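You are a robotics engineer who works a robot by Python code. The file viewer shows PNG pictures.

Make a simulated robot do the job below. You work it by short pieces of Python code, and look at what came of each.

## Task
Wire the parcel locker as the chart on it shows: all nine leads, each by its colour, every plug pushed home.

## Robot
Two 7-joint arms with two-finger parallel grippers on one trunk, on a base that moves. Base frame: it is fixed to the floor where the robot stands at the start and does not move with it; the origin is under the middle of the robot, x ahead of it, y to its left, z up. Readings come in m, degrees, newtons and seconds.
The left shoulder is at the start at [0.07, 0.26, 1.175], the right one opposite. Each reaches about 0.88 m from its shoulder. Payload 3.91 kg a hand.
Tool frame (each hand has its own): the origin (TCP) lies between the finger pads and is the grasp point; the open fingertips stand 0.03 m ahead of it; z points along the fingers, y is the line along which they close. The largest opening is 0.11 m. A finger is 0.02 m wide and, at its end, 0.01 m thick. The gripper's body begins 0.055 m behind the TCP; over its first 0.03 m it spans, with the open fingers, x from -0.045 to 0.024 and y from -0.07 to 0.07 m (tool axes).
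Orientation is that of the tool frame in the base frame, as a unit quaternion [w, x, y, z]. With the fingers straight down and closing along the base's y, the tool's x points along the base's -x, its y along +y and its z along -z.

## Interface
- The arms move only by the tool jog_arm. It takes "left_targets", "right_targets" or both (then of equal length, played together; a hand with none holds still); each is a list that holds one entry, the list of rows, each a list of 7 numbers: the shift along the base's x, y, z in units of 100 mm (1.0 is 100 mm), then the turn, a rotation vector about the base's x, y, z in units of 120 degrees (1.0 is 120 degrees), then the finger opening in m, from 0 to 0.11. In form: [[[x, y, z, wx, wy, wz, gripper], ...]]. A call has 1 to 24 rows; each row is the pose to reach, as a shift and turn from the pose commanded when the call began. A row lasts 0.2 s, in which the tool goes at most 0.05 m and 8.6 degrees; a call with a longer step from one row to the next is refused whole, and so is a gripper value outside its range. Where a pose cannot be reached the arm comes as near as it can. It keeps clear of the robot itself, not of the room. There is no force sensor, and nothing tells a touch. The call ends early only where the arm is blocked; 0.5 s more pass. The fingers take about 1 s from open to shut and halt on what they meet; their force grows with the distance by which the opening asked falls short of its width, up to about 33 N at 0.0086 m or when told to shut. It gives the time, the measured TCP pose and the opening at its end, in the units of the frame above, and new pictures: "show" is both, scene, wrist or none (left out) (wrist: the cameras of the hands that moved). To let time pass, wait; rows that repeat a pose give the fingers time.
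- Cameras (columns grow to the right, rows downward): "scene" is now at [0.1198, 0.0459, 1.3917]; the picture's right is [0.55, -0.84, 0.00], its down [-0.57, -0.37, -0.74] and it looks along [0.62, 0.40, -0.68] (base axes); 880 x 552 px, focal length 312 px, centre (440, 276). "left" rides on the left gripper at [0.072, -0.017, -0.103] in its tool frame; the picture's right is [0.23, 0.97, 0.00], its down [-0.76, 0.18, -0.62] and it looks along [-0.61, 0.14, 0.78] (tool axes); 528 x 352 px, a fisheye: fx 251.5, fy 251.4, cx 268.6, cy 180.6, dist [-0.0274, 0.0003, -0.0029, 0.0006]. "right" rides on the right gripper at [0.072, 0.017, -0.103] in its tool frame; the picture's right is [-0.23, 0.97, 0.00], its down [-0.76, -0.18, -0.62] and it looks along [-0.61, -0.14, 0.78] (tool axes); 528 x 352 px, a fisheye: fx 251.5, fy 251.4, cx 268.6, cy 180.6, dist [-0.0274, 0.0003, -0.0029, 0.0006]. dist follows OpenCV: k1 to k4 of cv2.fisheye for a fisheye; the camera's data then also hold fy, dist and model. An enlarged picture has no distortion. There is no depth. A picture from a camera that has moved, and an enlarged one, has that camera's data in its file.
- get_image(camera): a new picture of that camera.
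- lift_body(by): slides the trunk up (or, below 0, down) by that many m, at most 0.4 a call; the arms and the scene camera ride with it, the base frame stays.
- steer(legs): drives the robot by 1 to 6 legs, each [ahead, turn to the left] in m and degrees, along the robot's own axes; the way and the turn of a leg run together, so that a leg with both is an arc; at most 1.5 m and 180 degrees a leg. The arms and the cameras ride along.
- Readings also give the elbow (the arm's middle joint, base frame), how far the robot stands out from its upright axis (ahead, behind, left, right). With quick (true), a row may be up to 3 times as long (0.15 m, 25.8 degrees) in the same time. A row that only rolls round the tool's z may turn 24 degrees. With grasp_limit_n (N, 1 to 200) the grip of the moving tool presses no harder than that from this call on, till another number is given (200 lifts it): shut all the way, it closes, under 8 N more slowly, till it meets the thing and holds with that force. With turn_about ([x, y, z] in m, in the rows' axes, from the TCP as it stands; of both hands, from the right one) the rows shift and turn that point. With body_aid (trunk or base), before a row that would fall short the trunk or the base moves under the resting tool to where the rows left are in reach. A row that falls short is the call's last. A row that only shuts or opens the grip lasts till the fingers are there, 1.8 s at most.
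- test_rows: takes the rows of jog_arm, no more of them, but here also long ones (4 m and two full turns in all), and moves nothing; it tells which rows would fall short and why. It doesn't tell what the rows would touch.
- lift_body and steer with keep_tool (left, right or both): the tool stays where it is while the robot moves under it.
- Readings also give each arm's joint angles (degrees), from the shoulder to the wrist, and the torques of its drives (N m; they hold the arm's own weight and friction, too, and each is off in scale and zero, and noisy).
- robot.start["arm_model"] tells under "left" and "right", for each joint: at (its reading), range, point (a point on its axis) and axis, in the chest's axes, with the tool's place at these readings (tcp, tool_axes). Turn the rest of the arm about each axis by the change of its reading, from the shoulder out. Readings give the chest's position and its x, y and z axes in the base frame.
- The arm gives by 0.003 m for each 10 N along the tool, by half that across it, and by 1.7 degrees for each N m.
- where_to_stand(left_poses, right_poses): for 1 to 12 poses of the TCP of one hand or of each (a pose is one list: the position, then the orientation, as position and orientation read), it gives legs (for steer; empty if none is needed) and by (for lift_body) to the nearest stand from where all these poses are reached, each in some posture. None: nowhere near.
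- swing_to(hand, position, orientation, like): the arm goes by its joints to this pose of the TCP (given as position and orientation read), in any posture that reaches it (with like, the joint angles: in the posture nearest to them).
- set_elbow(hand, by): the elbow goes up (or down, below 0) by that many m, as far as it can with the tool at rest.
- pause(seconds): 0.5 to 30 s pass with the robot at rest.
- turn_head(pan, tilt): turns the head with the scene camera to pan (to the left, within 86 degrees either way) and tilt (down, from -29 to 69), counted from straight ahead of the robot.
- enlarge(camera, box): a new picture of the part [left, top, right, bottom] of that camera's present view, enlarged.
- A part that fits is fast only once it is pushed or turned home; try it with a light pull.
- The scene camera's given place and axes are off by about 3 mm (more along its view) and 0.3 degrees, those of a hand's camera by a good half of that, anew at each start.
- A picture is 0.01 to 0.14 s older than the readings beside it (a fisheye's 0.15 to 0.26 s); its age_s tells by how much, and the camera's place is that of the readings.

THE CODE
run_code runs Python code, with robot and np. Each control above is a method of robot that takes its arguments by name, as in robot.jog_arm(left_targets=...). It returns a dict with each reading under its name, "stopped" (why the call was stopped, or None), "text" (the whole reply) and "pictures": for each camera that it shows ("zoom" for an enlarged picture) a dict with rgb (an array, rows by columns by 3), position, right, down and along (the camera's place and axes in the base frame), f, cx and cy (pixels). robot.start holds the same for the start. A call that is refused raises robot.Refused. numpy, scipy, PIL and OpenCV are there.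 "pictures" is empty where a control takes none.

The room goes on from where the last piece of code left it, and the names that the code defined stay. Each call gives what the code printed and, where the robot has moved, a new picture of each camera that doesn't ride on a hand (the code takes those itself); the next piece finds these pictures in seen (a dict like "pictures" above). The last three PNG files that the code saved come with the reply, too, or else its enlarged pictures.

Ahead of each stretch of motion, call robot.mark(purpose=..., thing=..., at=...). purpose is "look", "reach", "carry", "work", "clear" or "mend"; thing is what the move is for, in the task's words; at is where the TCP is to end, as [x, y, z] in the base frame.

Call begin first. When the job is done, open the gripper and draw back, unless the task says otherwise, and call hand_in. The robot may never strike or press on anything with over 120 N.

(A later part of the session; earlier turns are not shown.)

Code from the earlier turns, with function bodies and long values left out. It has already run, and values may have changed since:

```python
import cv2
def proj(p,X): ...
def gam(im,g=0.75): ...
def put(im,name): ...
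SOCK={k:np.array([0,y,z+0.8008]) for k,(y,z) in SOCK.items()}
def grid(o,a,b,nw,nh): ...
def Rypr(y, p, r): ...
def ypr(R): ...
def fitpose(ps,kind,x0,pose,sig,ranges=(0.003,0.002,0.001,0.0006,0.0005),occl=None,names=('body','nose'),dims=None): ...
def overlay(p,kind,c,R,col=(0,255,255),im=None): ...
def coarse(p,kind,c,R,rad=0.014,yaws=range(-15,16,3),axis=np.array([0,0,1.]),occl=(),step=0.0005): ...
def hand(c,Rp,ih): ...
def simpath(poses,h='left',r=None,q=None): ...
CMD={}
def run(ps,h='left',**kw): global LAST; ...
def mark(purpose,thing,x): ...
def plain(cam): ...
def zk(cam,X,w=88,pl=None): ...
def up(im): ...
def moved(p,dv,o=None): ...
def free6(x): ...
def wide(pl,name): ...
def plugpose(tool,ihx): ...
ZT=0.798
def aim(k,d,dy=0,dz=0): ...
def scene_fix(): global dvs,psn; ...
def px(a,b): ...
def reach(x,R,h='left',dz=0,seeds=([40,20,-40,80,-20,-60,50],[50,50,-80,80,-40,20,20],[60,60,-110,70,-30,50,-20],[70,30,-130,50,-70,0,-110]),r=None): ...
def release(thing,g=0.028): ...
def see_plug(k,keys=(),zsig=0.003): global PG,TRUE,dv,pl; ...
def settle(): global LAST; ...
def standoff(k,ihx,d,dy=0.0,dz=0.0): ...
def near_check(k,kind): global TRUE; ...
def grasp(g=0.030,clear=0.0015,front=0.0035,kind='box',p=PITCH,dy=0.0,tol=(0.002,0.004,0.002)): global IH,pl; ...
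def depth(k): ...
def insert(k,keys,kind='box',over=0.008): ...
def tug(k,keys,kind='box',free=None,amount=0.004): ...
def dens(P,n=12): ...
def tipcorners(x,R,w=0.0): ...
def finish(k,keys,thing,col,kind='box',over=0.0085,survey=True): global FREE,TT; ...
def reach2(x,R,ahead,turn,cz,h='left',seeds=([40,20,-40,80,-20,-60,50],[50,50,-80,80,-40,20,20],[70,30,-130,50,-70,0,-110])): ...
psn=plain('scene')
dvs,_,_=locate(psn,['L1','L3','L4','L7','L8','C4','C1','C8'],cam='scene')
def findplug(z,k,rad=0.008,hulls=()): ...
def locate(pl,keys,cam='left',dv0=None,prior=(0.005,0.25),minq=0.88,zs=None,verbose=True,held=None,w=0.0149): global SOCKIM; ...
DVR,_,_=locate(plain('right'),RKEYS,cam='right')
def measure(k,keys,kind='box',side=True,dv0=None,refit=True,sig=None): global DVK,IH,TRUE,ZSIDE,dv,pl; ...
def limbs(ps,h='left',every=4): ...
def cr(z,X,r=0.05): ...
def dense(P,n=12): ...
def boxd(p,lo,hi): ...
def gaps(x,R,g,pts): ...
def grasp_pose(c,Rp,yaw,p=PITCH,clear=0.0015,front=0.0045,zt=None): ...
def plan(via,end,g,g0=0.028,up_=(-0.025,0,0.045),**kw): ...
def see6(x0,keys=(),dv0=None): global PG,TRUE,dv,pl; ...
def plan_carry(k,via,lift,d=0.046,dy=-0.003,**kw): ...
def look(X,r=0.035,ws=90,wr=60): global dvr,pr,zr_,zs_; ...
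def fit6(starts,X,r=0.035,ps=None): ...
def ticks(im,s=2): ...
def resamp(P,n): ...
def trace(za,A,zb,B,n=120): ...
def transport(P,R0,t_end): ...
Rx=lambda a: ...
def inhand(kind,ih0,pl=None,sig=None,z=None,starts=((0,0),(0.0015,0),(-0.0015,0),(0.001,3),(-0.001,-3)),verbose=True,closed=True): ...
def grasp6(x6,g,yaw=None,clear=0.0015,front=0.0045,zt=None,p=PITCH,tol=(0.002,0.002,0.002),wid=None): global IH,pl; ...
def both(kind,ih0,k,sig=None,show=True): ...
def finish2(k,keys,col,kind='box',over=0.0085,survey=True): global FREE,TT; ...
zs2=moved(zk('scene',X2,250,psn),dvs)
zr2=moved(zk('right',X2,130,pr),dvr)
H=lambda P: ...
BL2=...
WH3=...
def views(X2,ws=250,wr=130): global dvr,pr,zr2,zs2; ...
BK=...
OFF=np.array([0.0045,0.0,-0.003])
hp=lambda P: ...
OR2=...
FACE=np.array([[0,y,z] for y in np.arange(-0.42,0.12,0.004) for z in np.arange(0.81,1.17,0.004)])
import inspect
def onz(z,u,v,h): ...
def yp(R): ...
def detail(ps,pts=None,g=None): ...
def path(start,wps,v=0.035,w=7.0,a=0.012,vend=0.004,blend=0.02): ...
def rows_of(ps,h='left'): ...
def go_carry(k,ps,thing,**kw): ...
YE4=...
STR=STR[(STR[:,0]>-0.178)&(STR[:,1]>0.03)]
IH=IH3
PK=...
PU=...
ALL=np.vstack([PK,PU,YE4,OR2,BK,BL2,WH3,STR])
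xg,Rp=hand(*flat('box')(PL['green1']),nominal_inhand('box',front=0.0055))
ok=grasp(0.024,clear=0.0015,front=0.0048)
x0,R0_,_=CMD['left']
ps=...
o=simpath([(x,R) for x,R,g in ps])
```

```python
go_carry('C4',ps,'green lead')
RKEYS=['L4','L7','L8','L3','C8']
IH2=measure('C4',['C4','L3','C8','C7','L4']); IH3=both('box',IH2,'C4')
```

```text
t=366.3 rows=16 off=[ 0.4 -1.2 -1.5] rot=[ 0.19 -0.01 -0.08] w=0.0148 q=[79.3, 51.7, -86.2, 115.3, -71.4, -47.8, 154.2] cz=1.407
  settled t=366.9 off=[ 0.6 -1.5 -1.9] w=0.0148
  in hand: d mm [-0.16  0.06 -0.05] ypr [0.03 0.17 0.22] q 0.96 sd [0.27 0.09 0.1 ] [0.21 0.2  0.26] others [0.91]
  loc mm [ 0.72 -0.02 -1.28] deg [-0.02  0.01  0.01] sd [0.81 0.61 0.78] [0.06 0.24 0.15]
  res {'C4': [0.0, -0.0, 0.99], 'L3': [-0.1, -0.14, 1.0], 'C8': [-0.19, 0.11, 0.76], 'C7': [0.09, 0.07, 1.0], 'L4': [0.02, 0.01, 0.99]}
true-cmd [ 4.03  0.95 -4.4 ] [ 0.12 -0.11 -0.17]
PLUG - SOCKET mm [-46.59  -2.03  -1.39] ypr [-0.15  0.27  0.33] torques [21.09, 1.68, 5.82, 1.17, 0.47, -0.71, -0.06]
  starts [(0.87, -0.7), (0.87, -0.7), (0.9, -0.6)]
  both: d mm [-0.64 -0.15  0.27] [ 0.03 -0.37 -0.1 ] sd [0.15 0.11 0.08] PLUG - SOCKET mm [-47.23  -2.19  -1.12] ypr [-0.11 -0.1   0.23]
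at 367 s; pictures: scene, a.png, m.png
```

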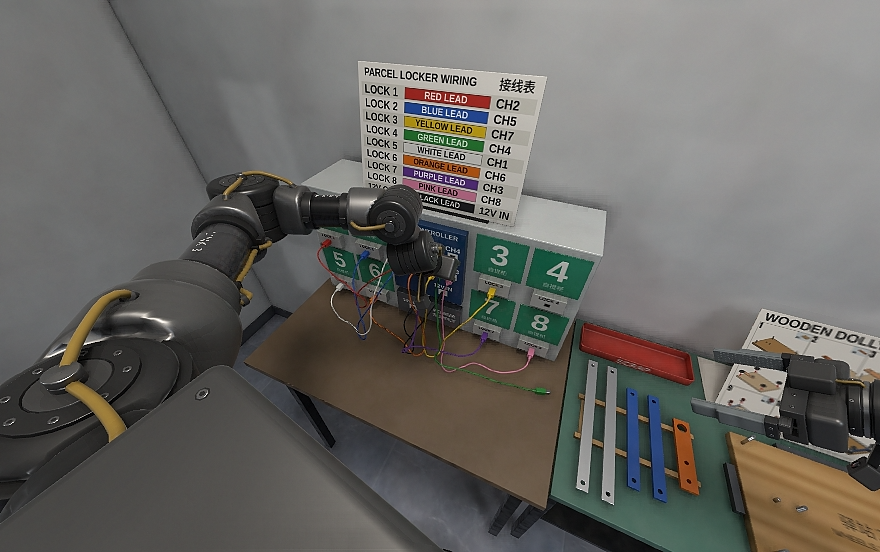

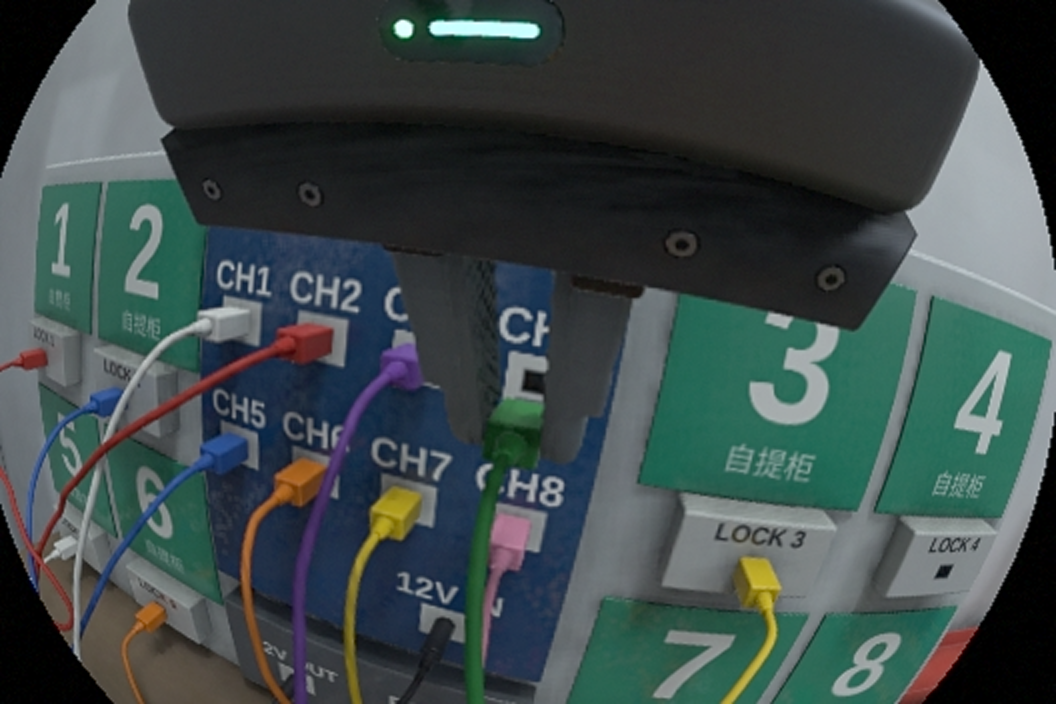

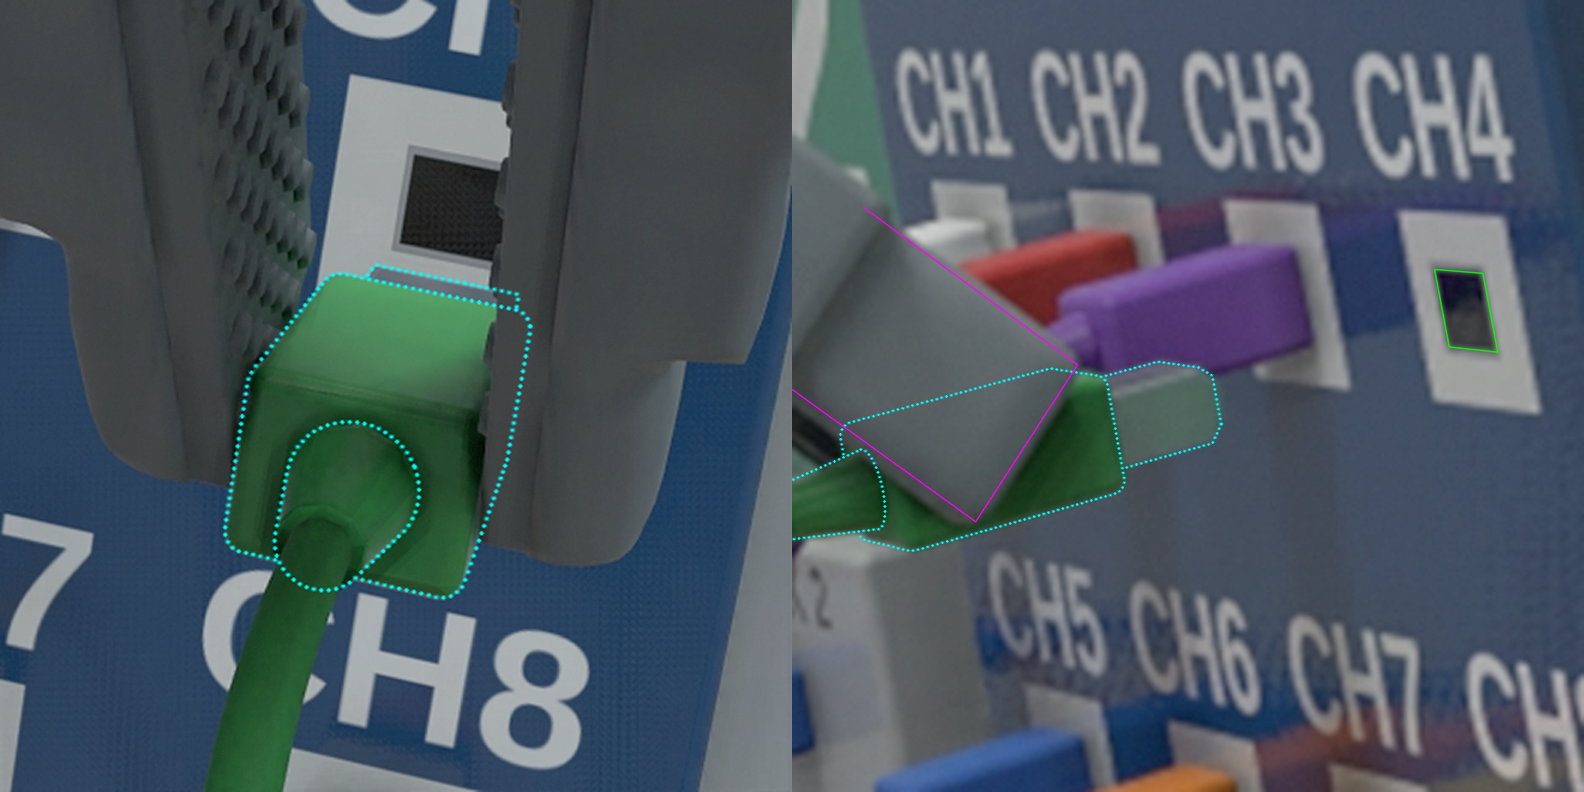

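```python
IH=IH3
ok=finish('C4',['L3','L4','C7','C2'],'green lead','green'); print(ok)
```

```text
t=368.5 rows=5 off=[ 1.5 -0.8 -2.2] rot=[ 0.42  0.08 -0.19] w=0.0148 q=[79.5, 50.9, -86.2, 107.8, -65.1, -45.2, 145.3] cz=1.4085
  settled t=369.1 off=[ 3.8 -1.1 -0.6] w=0.0148
  loc mm [ 0.32 -0.15 -2.06] deg [-0.13  0.04 -0.1 ] sd [0.52 0.5  0.7 ] [0.08 0.22 0.1 ]
  res {'L3': [-0.04, -0.05, 0.89], 'L4': [0.12, 0.06, 0.99], 'C7': [0.04, 0.16, 1.0], 'C2': [-0.0, 0.09, 0.95]}
true-cmd [ 6.85  0.86 -3.89] [0.27 0.17 0.09]
PLUG - SOCKET mm [-13.29   0.11   0.36] ypr [ 0.26 -0.28  0.15] torques [22.94, 1.32, 5.96, 0.7, 0.49, -0.72, -0.05]
  socket seen at [ 0.   -0.05  0.17] match 0.95
t=371.2 rows=8 off=[-4.3 -0.6 -0.8] rot=[0.15 0.87 0.01] w=0.0148 q=[79.2, 50.1, -85.4, 103.6, -62.7, -43.1, 141.1] cz=1.408
  settled t=371.7 off=[-4.2 -0.6 -0.8] w=0.0148
push N [14.5  1.6 -0.5]
  loc mm [ 1.9   0.36 -2.61] deg [-0.07  0.03  0.05] sd [0.51 0.47 0.66] [0.08 0.22 0.1 ]
  res {'L3': [-0.02, -0.01, 0.98], 'L4': [0.01, -0.0, 1.0], 'C7': [-0.02, 0.1, 0.99], 'C2': [0.08, 0.05, 0.92]}
true-cmd [-1.18  1.02 -3.66] [ 0.15  0.86 -0.14]
PLUG - SOCKET mm [ 0.19 -0.06  0.04] ypr [-0.23 -0.68 -0.12] torques [27.81, 1.61, 8.38, -3.35, 1.61, -2.48, -0.06]
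t=372.6 rows=3 off=[ 7.5 -0.4 -1.5] rot=[ 0.09 -0.1   0.27] w=0.0148 q=[78.9, 50.6, -85.3, 105.5, -63.1, -44.9, 142.6] cz=1.4088
  settled t=373.2 off=[ 7.5 -0.4 -1.5] w=0.0148
push N [-8.9 -1.7  2.5]
  loc mm [ 2.21  0.45 -3.16] deg [-0.07  0.04  0.07] sd [0.51 0.47 0.66] [0.08 0.22 0.1 ]
  res {'L3': [-0.02, -0.01, 0.98], 'L4': [-0.0, -0.01, 0.99], 'C7': [-0.01, 0.09, 0.92], 'C2': [0.1, 0.06, 0.93]}
true-cmd [10.37  0.83 -4.32] [ 0.07 -0.06  0.13]
PLUG - SOCKET mm [ 0.09 -0.14 -0.13] ypr [ 0.04  0.24 -0.21] torques [20.29, 1.74, 5.71, 3.46, 0.25, 0.35, -0.07]
moved in the pull mm -0.1
True
at 373 s; pictures: scene, n.png, m.png, top.png
```

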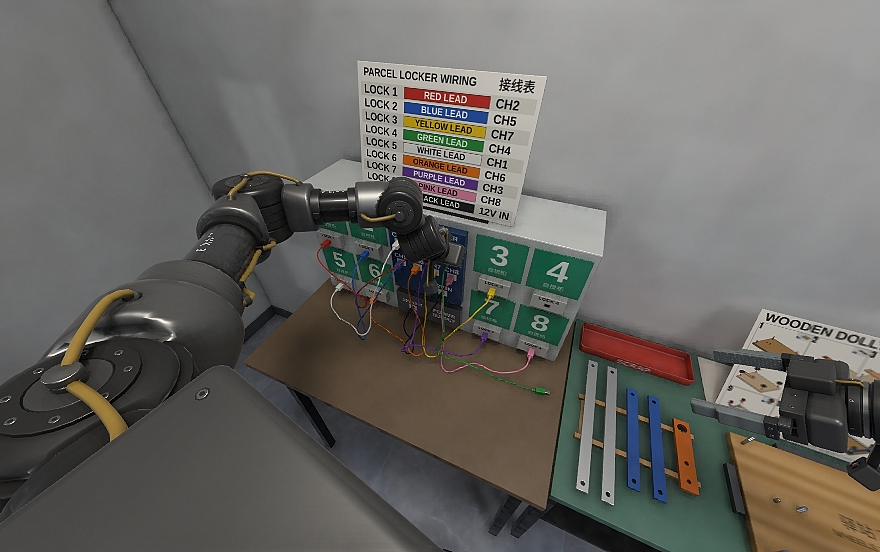

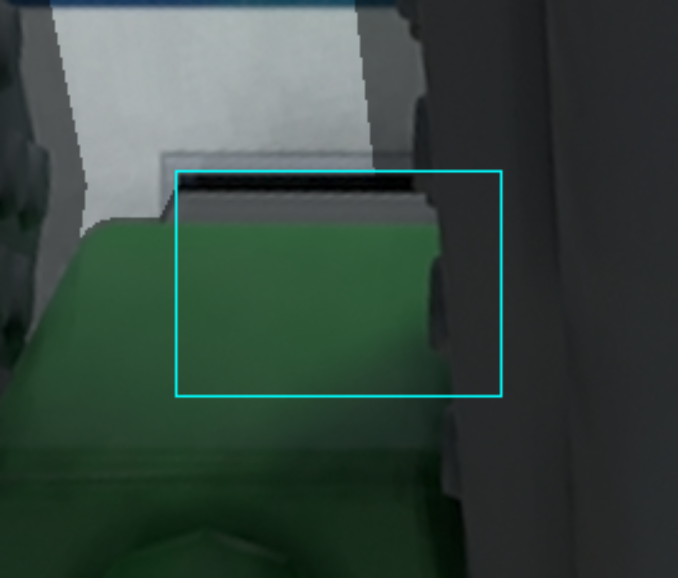

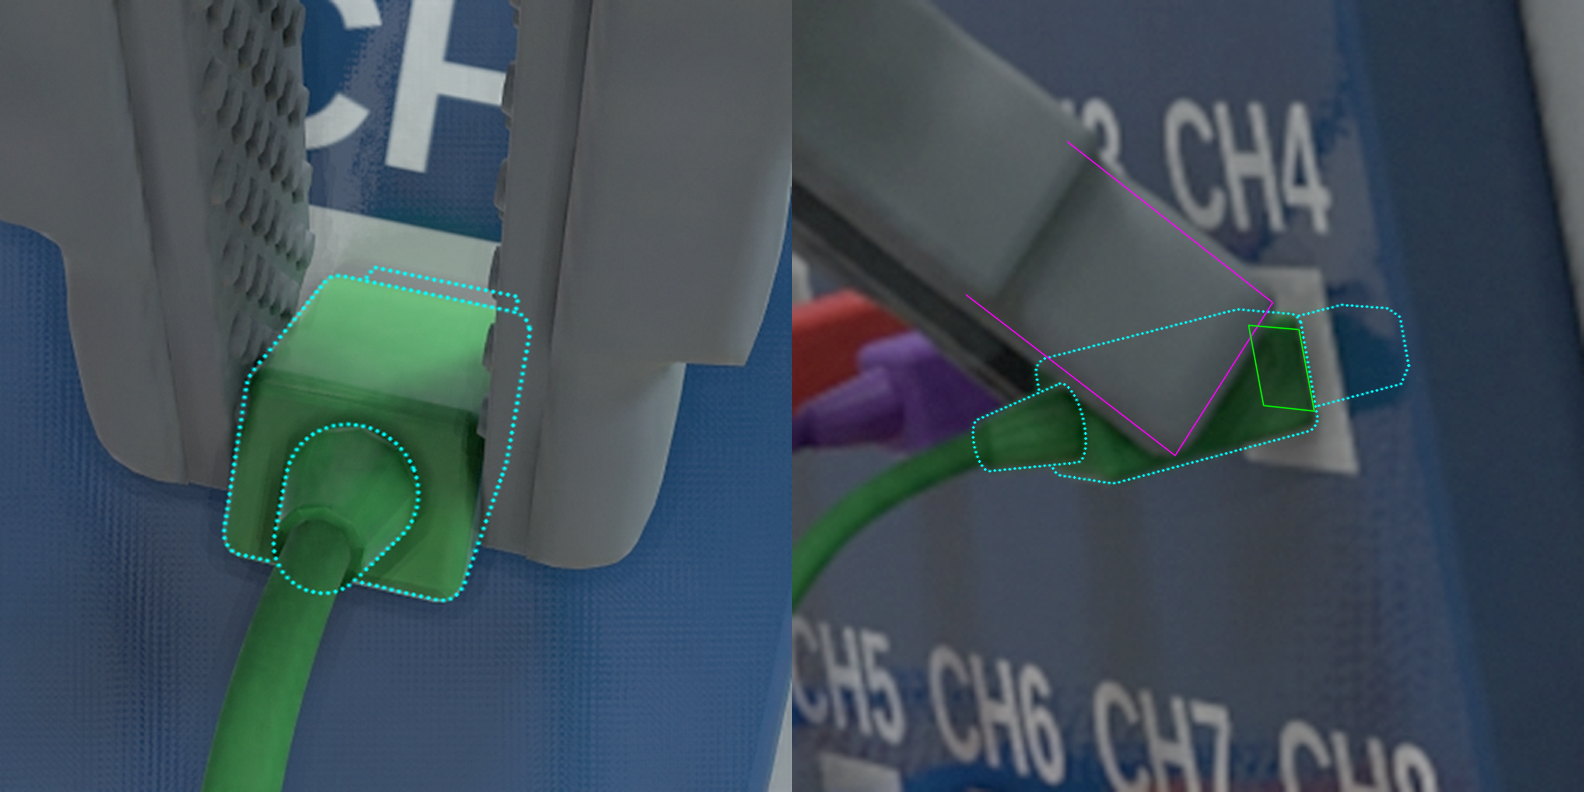

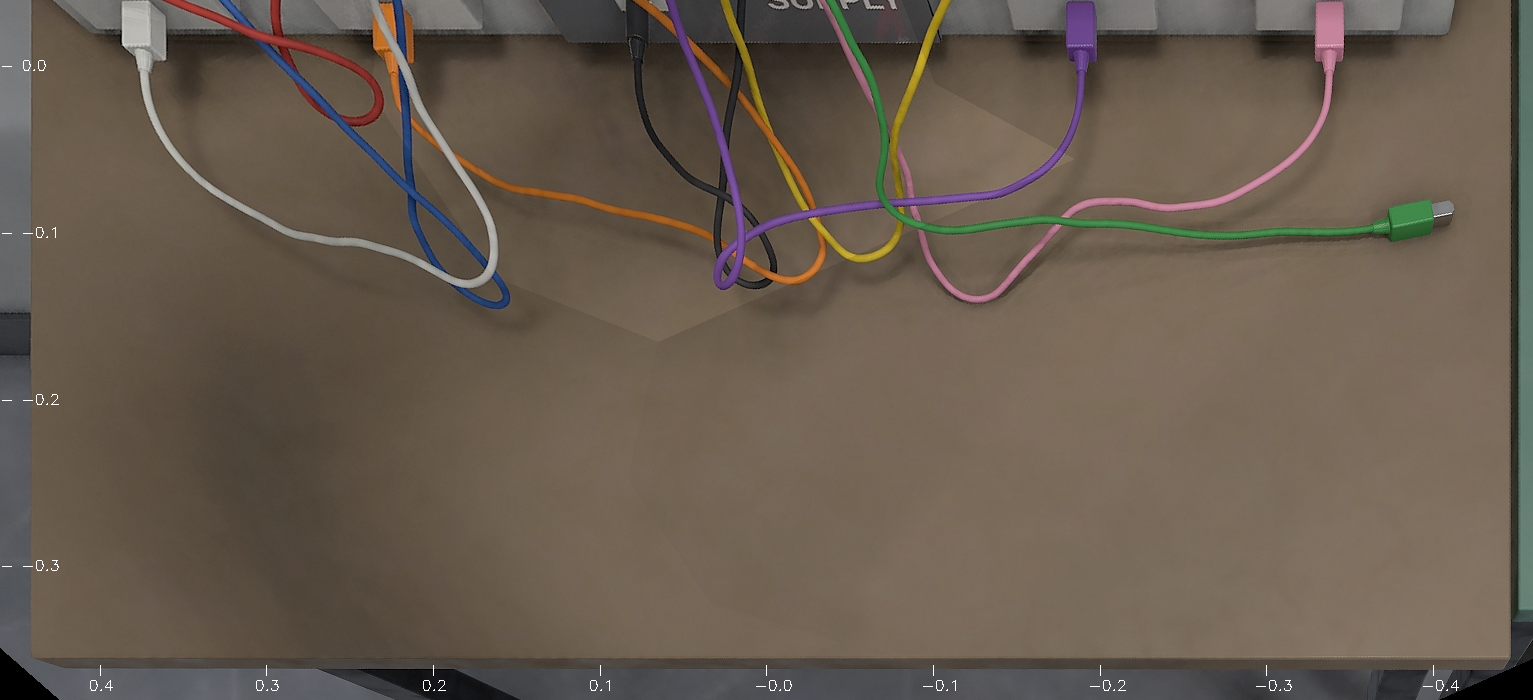

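```python
X=np.array([-0.095,-0.385,0.808]); scene_fix()
zs_=moved(zk('scene',X,70,psn),dvs)
pr=plain('right'); dvr,_,_=locate(pr,RKEYS,cam='right',verbose=False,dv0=DVR)
try:
    zr_=moved(zk('right',X,60,pr),dvr); print(proj(zr_,X[None]))
    put(np.hstack([cv2.resize(i,(792,792)) for i in (gam(cr(zs_,X,0.035)['rgb']),up(gam(zr_['rgb'])))]),'k.png')
except Exception as e:
    print(e); put(cv2.resize(gam(cr(zs_,X,0.035)['rgb']),(792,792)),'k.png')
wide(pr,'a.png')
x0=px((1390,224),(1453,208)); print(x0)
```

```text
[[ 241.255  -335.0965]]
[ -0.0879  -0.3997 -75.75  ]
at 373 s; pictures: k.png, a.png
```

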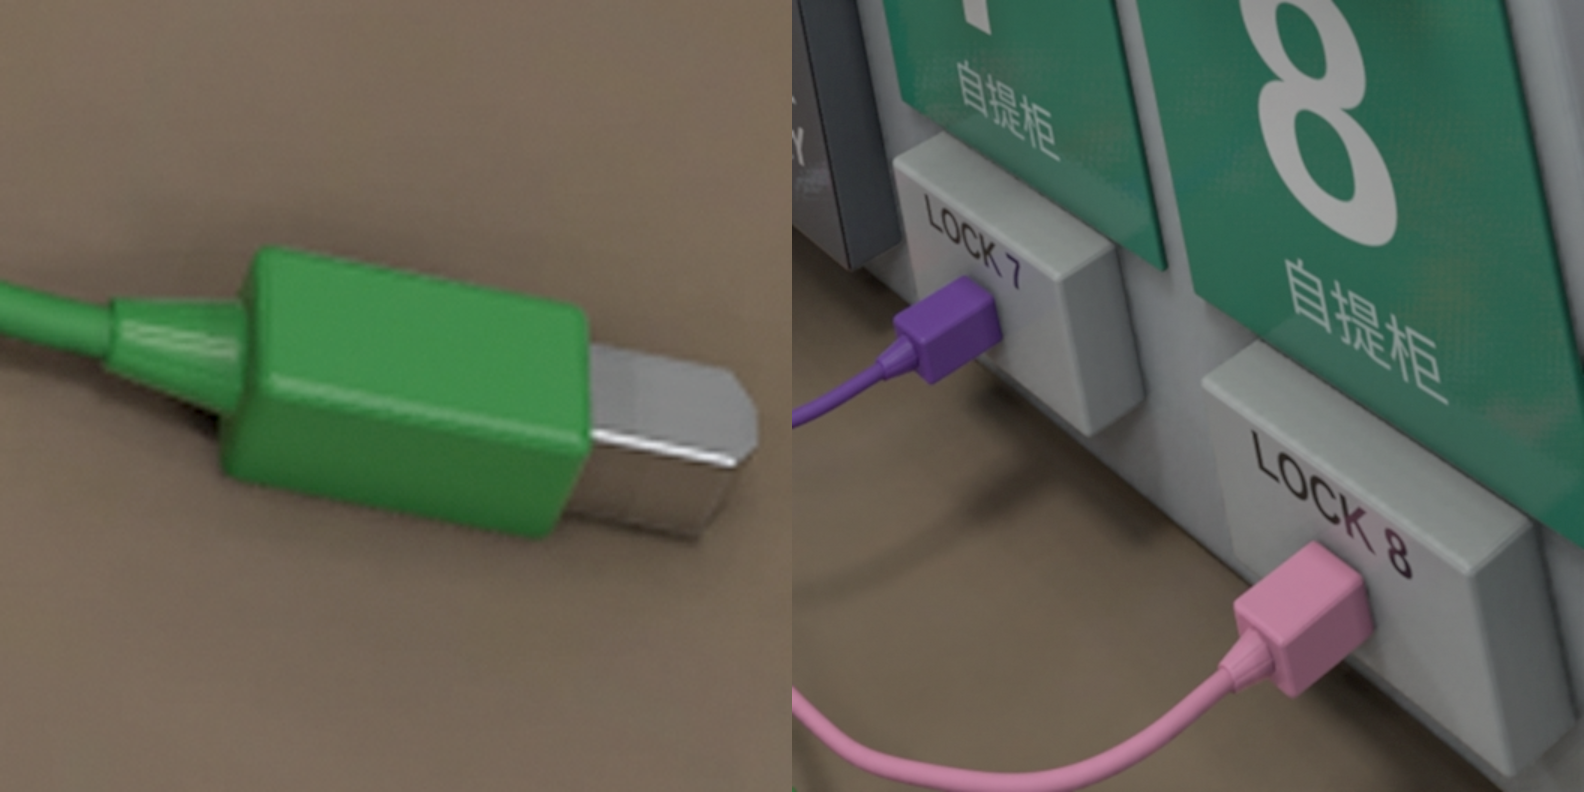

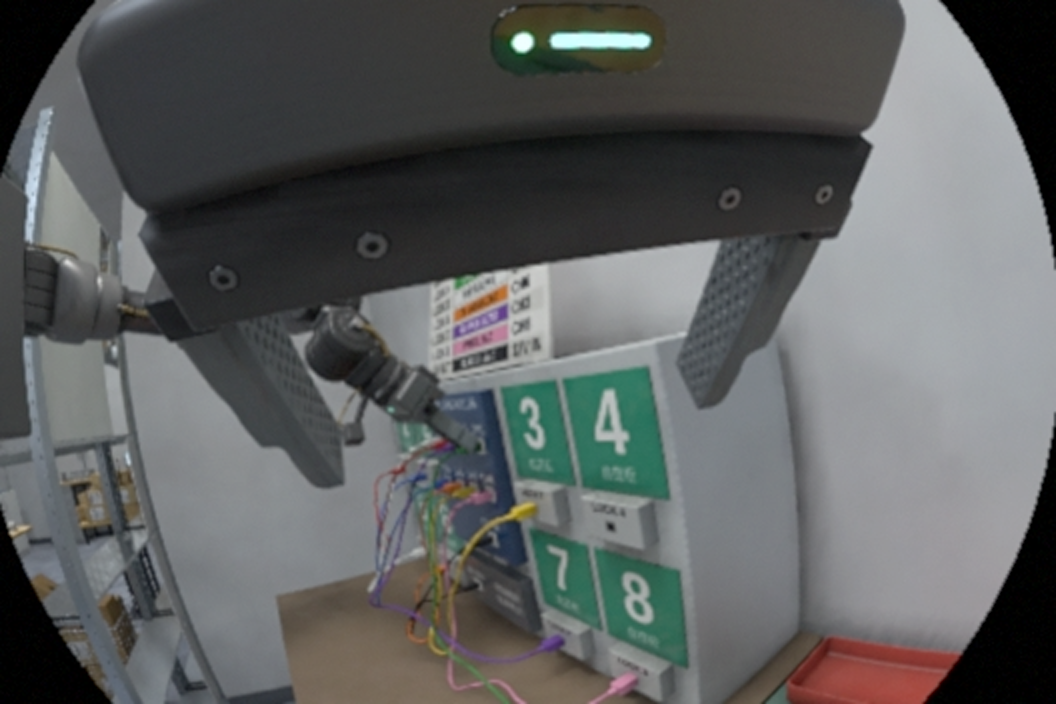

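```python
best=None
for roll in (90,):
  for dx,dy in ((0,0),(-0.002,0.001),(-0.004,0.002)):
    c,R=free6([x0[0]+dx,x0[1]+dy,ZT+0.008,-79,0,roll]); c,R=coarse(zs_,'box',c,R,0.006,range(-6,7,2))
    x,q,sd=fitpose([zs_],'box',[*c,*ypr(R)],free6,[0.01,0.01,0.0005,10,4,10],ranges=(0.002,0.001,0.0006,0.0005)); print(x,q,sd)
    if best is None or q>best[0]: best=(q,x)
G6=best[1]; put(cv2.resize(overlay(cr(zs_,X,0.035),'box',*free6(G6)),(792,792)),'f.png')
views(np.array([-0.11,-0.2,0.92]),ws=230,wr=190)
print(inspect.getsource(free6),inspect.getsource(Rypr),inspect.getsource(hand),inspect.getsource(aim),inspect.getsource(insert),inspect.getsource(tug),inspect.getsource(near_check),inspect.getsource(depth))
```

```text
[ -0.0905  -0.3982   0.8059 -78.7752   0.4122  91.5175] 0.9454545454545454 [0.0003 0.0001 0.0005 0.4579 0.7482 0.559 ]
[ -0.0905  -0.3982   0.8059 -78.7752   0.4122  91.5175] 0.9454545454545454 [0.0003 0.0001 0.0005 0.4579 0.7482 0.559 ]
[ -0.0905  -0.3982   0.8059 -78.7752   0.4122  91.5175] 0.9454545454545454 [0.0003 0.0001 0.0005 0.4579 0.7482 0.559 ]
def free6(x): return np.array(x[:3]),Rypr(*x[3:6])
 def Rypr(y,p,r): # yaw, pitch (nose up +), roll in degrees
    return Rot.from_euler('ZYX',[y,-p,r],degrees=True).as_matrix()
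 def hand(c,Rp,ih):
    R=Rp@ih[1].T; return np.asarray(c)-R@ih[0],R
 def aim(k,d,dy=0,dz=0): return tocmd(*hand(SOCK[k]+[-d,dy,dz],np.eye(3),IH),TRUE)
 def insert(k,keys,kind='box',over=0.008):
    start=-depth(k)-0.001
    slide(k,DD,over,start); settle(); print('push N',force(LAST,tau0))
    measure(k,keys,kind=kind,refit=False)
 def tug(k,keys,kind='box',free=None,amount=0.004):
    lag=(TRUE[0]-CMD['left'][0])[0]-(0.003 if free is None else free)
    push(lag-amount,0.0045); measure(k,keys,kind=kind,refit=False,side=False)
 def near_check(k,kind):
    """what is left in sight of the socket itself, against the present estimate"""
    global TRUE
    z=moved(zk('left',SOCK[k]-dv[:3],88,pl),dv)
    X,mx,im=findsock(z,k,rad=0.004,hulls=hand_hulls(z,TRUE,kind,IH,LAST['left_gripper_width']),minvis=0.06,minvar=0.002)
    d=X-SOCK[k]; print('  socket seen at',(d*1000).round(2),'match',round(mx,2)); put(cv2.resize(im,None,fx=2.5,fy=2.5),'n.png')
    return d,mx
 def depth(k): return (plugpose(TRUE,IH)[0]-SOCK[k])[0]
at 373 s; pictures: f.png, s2.png, r2.png
```

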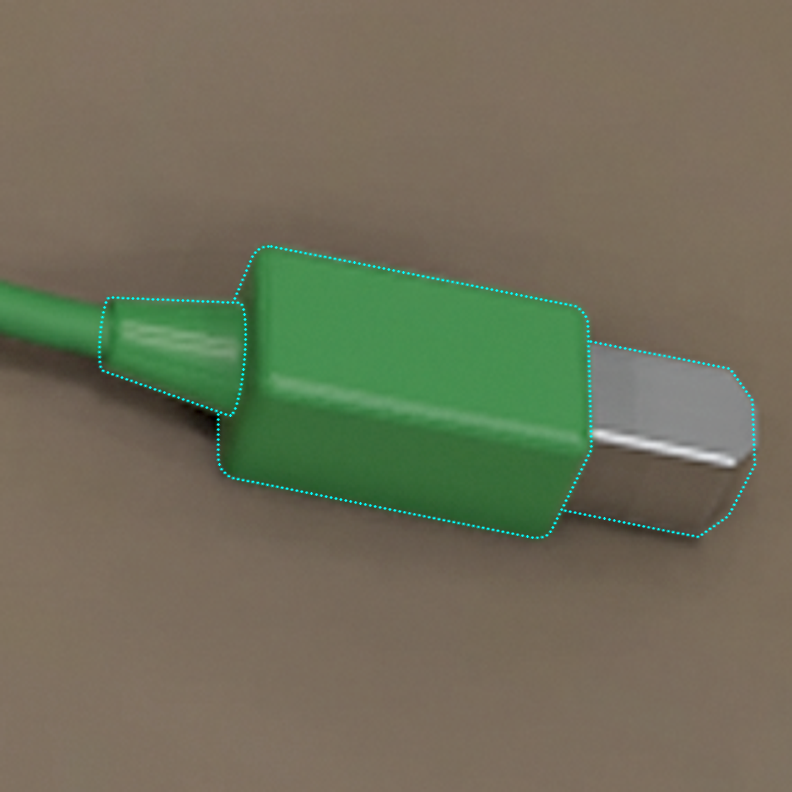

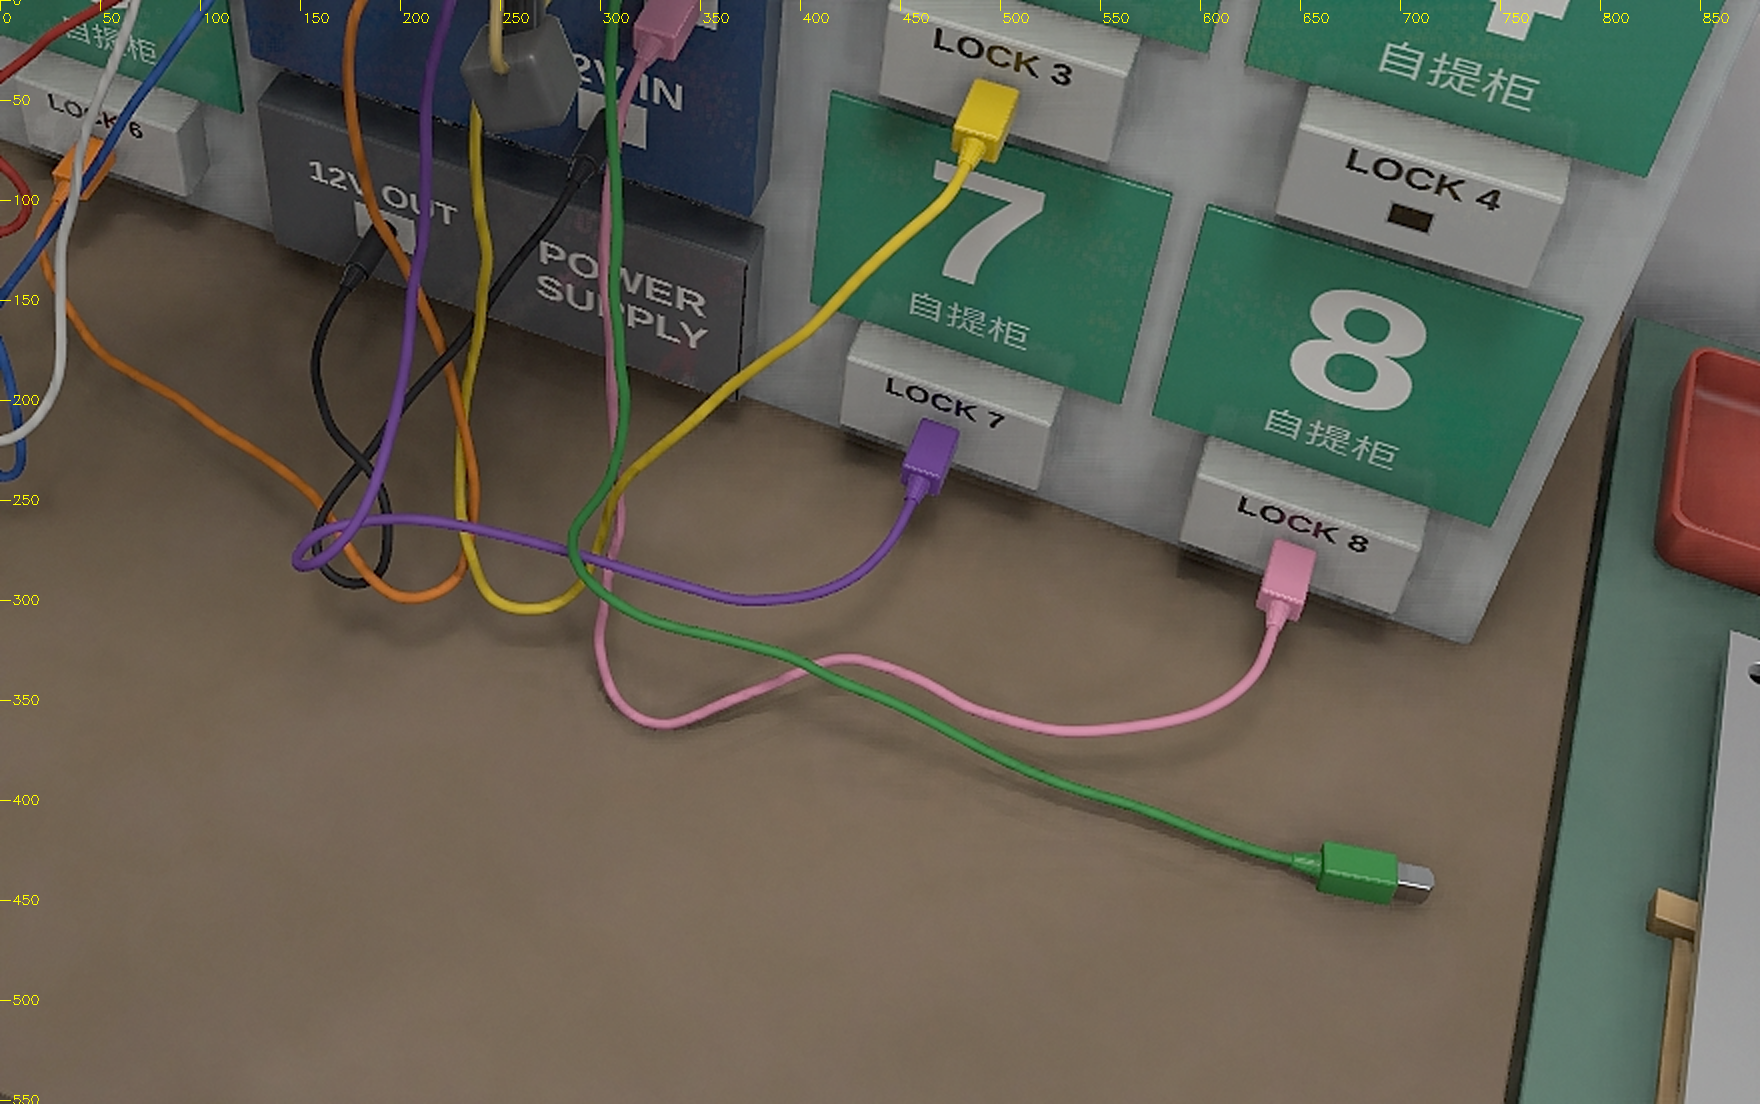

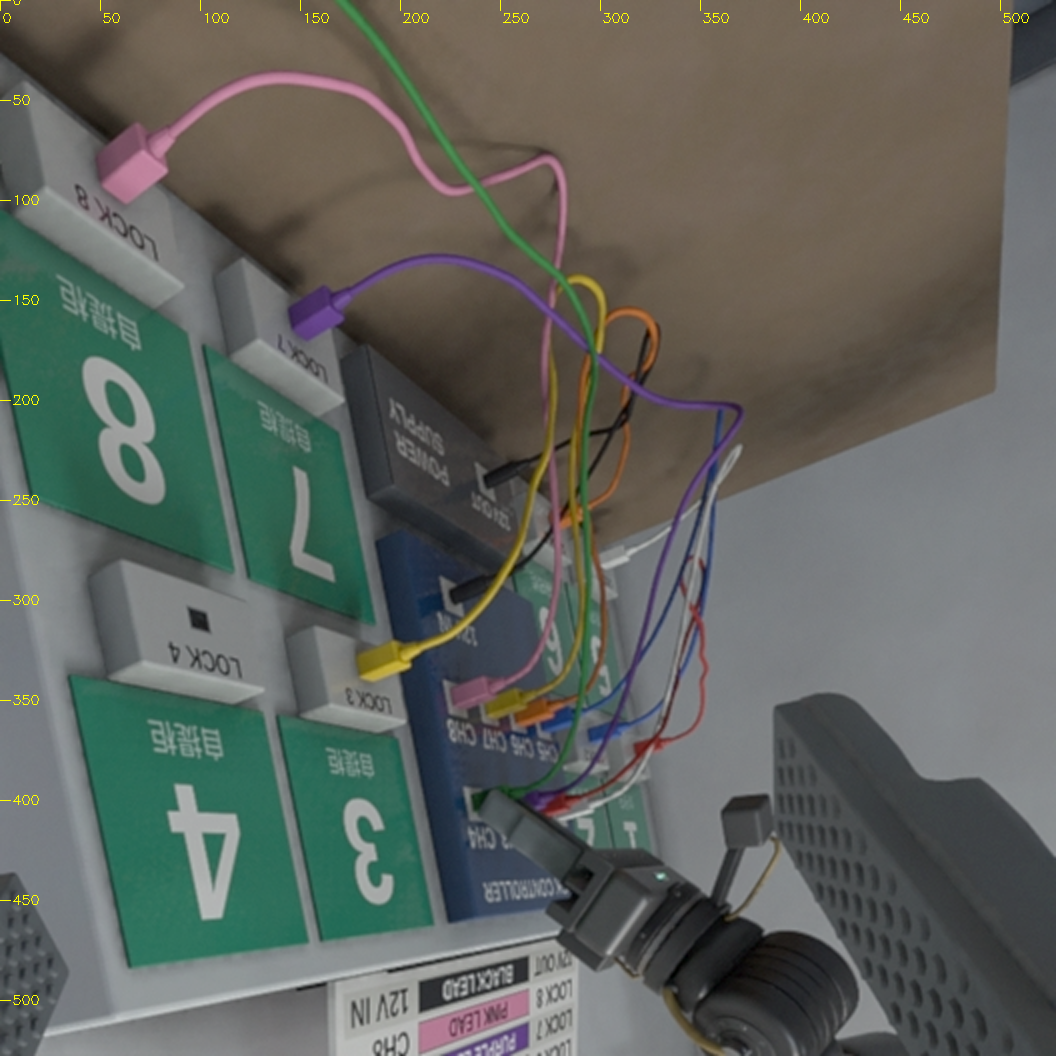

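```python
GR=trace(zs2,H([(612,0),(611,100),(614,220),(618,320),(624,400),(616,460),(598,500),(578,525),(573,555),(590,588),(640,620),(710,635),(785,654),(850,685),(930,722),(1000,760),(1065,785),(1130,804)]),
         zr2,H([(556,785),(577,735),(586,650),(588,560),(586,470),(592,400),(596,355),(585,315),(565,282),(535,255),(505,228),(480,187),(440,130),(405,78),(370,30),(343,0)]))
print(GR[::6].round(3))
tail=free6(G6)[0]+free6(G6)[1]@[-0.036,0,0]; print(tail)
print(H([(1130,804),(1200,830),(1290,858)]),[onz(zs2,*p,h).round(3) for p,h in zip(H([(1065,785),(1130,804),(1200,830),(1290,858)]),(0.82,0.815,0.81,0.806))])
```

```text
max epipolar miss 0.0176
[[-0.071 -0.081  1.104]
 [-0.073 -0.082  1.096]
 [-0.083 -0.086  1.08 ]
 [-0.09  -0.09   1.061]
 [-0.097 -0.093  1.04 ]
 [-0.102 -0.096  1.017]
 [-0.108 -0.1    0.994]
 [-0.114 -0.105  0.971]
 [-0.119 -0.107  0.948]
 [-0.125 -0.104  0.925]
 [-0.13  -0.096  0.899]
 [-0.133 -0.097  0.877]
 [-0.13  -0.109  0.858]
 [-0.127 -0.129  0.853]
 [-0.12  -0.15   0.849]
 [-0.119 -0.172  0.85 ]
 [-0.118 -0.193  0.846]
 [-0.118 -0.214  0.844]
 [-0.115 -0.23   0.835]
 [-0.111 -0.244  0.825]
 [-0.108 -0.259  0.817]
 [-0.109 -0.28   0.817]
 [-0.109 -0.299  0.821]]
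[-0.0975 -0.3629  0.8057]
[[565. 402.]
 [600. 415.]
 [645. 429.]] [array([-0.11, -0.28,  0.82]), array([-0.105, -0.304,  0.815]), array([-0.102, -0.33 ,  0.81 ]), array([-0.097, -0.363,  0.806])]
at 373 s; pictures: none, as the robot has not moved
```

```python
GR=np.vstack([GR[:int(len(GR)*0.8)],resamp(np.array([[-0.113,-0.245,0.828],[-0.110,-0.28,0.819],[-0.105,-0.304,0.814],[-0.102,-0.33,0.809],[-0.098,-0.355,0.806]]),40)])
ALL=np.vstack([PK,PU,YE4,OR2,BK,BL2,WH3,STR,GR[:-20]])
c,Rp6=free6(G6)
L3P=grid([0,-0.187,1.047],[-0.004,0,0],[0,-0.004,0],10,5).reshape(-1,3)
for p in (46,42,38,34):
    xg,Rg=grasp_pose(c,Rp6,G6[3],p=p,clear=0.004,front=0.005)
    ihx=(Rg.T@(c-xg),Rg.T@Rypr(G6[3],0,90))
    print(p,'grasp',xg.round(3),'green',gaps(xg,Rg,0.022,GR[:-20]),'pink',gaps(xg,Rg,0.022,PK),reach(xg,Rg))
    for d in (0.046,0.0):
        x,R=hand(SOCK['L4']+[-d,0,0],np.eye(3),ihx); print('   L4',d,x.round(3),'yellow',gaps(x,R,0.013,np.vstack([YE4,L3P])),'green',gaps(x,R,0.013,GR[:70]),reach(x,R))
print(R.round(2)); print(FACE if not hasattr(FACE,'shape') else FACE.shape)
```

```text
46 grasp [-0.097 -0.365  0.83 ] green {'finger': 48, 'rail': 38, 'body': 40, 'cam': 6} pink {'finger': 9, 'rail': 11, 'body': 30, 'cam': 21} (32, [51, 9, -93, 35, -21, 20, 45])
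   L4 0.046 [-0.08  -0.311  1.041] yellow {'finger': 92, 'rail': 54, 'body': 54, 'cam': 134} green {'finger': 167, 'rail': 115, 'body': 94, 'cam': 169} (44, [17, 21, -37, 88, -1, 1, 117])
   L4 0.0 [-0.034 -0.311  1.041] yellow {'finger': 69, 'rail': 28, 'body': 22, 'cam': 98} green {'finger': 172, 'rail': 126, 'body': 63, 'cam': 148} (42, [23, 19, -35, 78, -5, 5, 117])
42 grasp [-0.097 -0.366  0.831] green {'finger': 52, 'rail': 43, 'body': 47, 'cam': 12} pink {'finger': 12, 'rail': 15, 'body': 35, 'cam': 25} (31, [53, 8, -94, 36, -25, 16, 46])
   L4 0.046 [-0.079 -0.31   1.041] yellow {'finger': 87, 'rail': 47, 'body': 47, 'cam': 124} green {'finger': 164, 'rail': 113, 'body': 81, 'cam': 158} (45, [18, 22, -36, 86, -6, 4, 118])
   L4 0.0 [-0.033 -0.31   1.041] yellow {'finger': 65, 'rail': 23, 'body': 13, 'cam': 89} green {'finger': 170, 'rail': 126, 'body': 48, 'cam': 137} (43, [24, 20, -34, 76, -10, 8, 118])
38 grasp [-0.097 -0.367  0.832] green {'finger': 56, 'rail': 48, 'body': 55, 'cam': 19} pink {'finger': 14, 'rail': 19, 'body': 41, 'cam': 31} (30, [54, 7, -95, 36, -28, 13, 47])
   L4 0.046 [-0.077 -0.309  1.041] yellow {'finger': 82, 'rail': 40, 'body': 39, 'cam': 115} green {'finger': 161, 'rail': 112, 'body': 68, 'cam': 147} (46, [20, 23, -36, 84, -10, 8, 119])
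   L4 0.0 [-0.031 -0.309  1.041] yellow {'finger': 61, 'rail': 17, 'body': 3, 'cam': 79} green {'finger': 169, 'rail': 128, 'body': 33, 'cam': 126} (44, [26, 21, -34, 74, -14, 12, 118])
34 grasp [-0.096 -0.369  0.832] green {'finger': 59, 'rail': 53, 'body': 62, 'cam': 28} pink {'finger': 17, 'rail': 23, 'body': 46, 'cam': 37} (29, [56, 6, -97, 35, -31, 12, 49])
   L4 0.046 [-0.076 -0.308  1.041] yellow {'finger': 77, 'rail': 34, 'body': 31, 'cam': 106} green {'finger': 159, 'rail': 112, 'body': 54, 'cam': 136} (47, [22, 24, -36, 82, -15, 12, 120])
   L4 0.0 [-0.03  -0.308  1.041] yellow {'finger': 57, 'rail': 11, 'body': 0, 'cam': 69} green {'finger': 168, 'rail': 131, 'body': 17, 'cam': 116} (44, [28, 21, -35, 71, -18, 16, 119])
[[-0.83 -0.    0.56]
 [-0.56  0.   -0.83]
 [-0.   -1.   -0.  ]]
(12150, 3)
at 373 s; pictures: none, as the robot has not moved
```

```python
xg,Rg=grasp_pose(c,Rp6,G6[3],clear=0.003,front=0.005)
xp=xg+[0,0,0.018]-Rg[:,2]*0.010-OFF
ps=plan([((-0.135,-0.165,1.125),-26,46),((-0.165,-0.32,1.0),-58,42),((-0.125,-0.365,0.905),-76,40)],(xp,Rg),0.024,up_=(-0.024,0,0.028),v=0.045)
o=simpath([(x,R) for x,R,g in ps]); ALL=np.vstack([ALL,L3P])
for (x,R,g),(q,e,m) in zip(ps,o): print(x.round(3),np.round(yp(R)),q.round(),round(m),gaps(x+OFF,R,g,ALL))
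```

```text
rows 17 max err 0.0001 min margin 20 end q [ 52.  14. -84.  48. -31.   7.  42.]
every row is in reach
shoulder [-0.6  -0.07  1.41] elbow end [-0.3  -0.06  1.18] max x -0.3 wrist end [-0.13 -0.24  1.  ] max x -0.13
[-0.046 -0.078  1.146] [-0. 43.] [ 84.  51. -92. 109. -63. -44. 147.] 21 {'finger': 40, 'rail': 69, 'body': 95, 'cam': 102}
[-0.059 -0.08   1.159] [-1. 43.] [ 90.  52. -98. 113. -63. -43. 152.] 20 {'finger': 40, 'rail': 85, 'body': 112, 'cam': 119}
[-0.076 -0.092  1.161] [-4. 43.] [  92.   52. -101.  117.  -61.  -43.  152.] 20 {'finger': 30, 'rail': 95, 'body': 124, 'cam': 135}
[-0.096 -0.117  1.149] [-12.  44.] [ 87.  53. -98. 121. -57. -45. 144.] 23 {'finger': 17, 'rail': 94, 'body': 124, 'cam': 148}
[-0.117 -0.143  1.136] [-19.  45.] [ 80.  54. -93. 123. -52. -47. 133.] 21 {'finger': 42, 'rail': 90, 'body': 122, 'cam': 158}
[-0.135 -0.17   1.12 ] [-27.  46.] [ 72.  53. -87. 124. -47. -47. 121.] 20 {'finger': 69, 'rail': 88, 'body': 121, 'cam': 165}
[-0.142 -0.202  1.095] [-34.  45.] [ 64.  50. -82. 121. -43. -46. 109.] 23 {'finger': 54, 'rail': 86, 'body': 117, 'cam': 161}
[-0.149 -0.236  1.068] [-41.  44.] [ 58.  46. -78. 117. -41. -43.  98.] 27 {'finger': 62, 'rail': 92, 'body': 120, 'cam': 158}
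[-0.155 -0.269  1.041] [-47.  43.] [ 55.  42. -77. 112. -38. -40.  89.] 32 {'finger': 91, 'rail': 81, 'body': 115, 'cam': 154}
[-0.161 -0.302  1.014] [-54.  42.] [ 52.  37. -76. 106. -37. -36.  81.] 38 {'finger': 114, 'rail': 82, 'body': 108, 'cam': 146}
[-0.157 -0.328  0.983] [-61.  42.] [ 51.  33. -77.  98. -36. -29.  71.] 46 {'finger': 118, 'rail': 86, 'body': 104, 'cam': 131}
[-0.142 -0.346  0.946] [-68.  41.] [ 51.  28. -78.  85. -35. -20.  61.] 49 {'finger': 83, 'rail': 92, 'body': 88, 'cam': 110}
[-0.129 -0.359  0.915] [-74.  40.] [ 51.  23. -79.  73. -35. -11.  53.] 46 {'finger': 60, 'rail': 100, 'body': 69, 'cam': 96}
[-0.118 -0.363  0.891] [-77.  41.] [ 51.  19. -80.  63. -34.  -4.  47.] 42 {'finger': 45, 'rail': 74, 'body': 49, 'cam': 68}
[-0.109 -0.361  0.873] [-78.  41.] [ 51.  17. -82.  55. -33.   2.  44.] 40 {'finger': 31, 'rail': 55, 'body': 32, 'cam': 45}
[-0.104 -0.36   0.862] [-79.  42.] [ 52.  15. -83.  50. -32.   6.  42.] 38 {'finger': 22, 'rail': 44, 'body': 22, 'cam': 32}
[-0.103 -0.36   0.858] [-79.  42.] [ 52.  14. -84.  48. -31.   7.  42.] 37 {'finger': 19, 'rail': 41, 'body': 18, 'cam': 27}
at 373 s; pictures: scene
```

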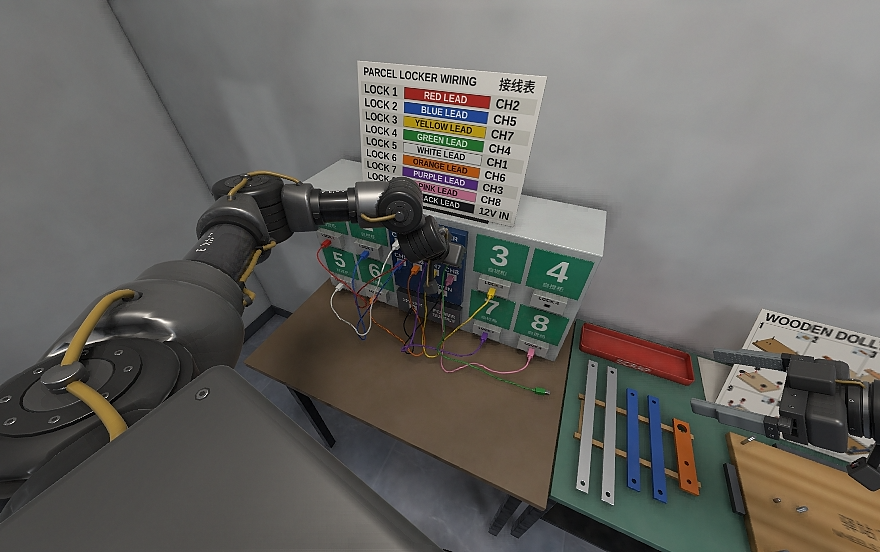

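```python
release('green lead')
mark('reach','green lead',xg); r=run(ps); settle()
x6=see6(np.array([*G6[:4],0,90.]))
```

```text
t=374.2 rows=1 off=[ 2.  -2.1 -1.4] rot=[ 0.09 -0.1   0.27] w=0.0279 q=[78.9, 50.6, -85.3, 106.1, -63.5, -45.1, 143.2] cz=1.4087
t=378.1 rows=17 off=[ 2.9 -1.3 -0.2] rot=[ 0.23  0.11 -0.05] w=0.0246 q=[56.1, 13.6, -97.6, 48.0, -23.0, 11.9, 52.6] cz=1.409
  settled t=378.6 off=[ 3.  -1.3 -0.2] w=0.0246
[ -0.0918  -0.4007   0.8085 -78.6131   1.5633  89.5246] 1.0 sd [0.0002 0.0008 0.0003 0.2381 0.7092 0.3722] was [ -0.0905  -0.3982   0.8059 -78.7752   0.      90.    ]
at 379 s; pictures: scene, g.png
```

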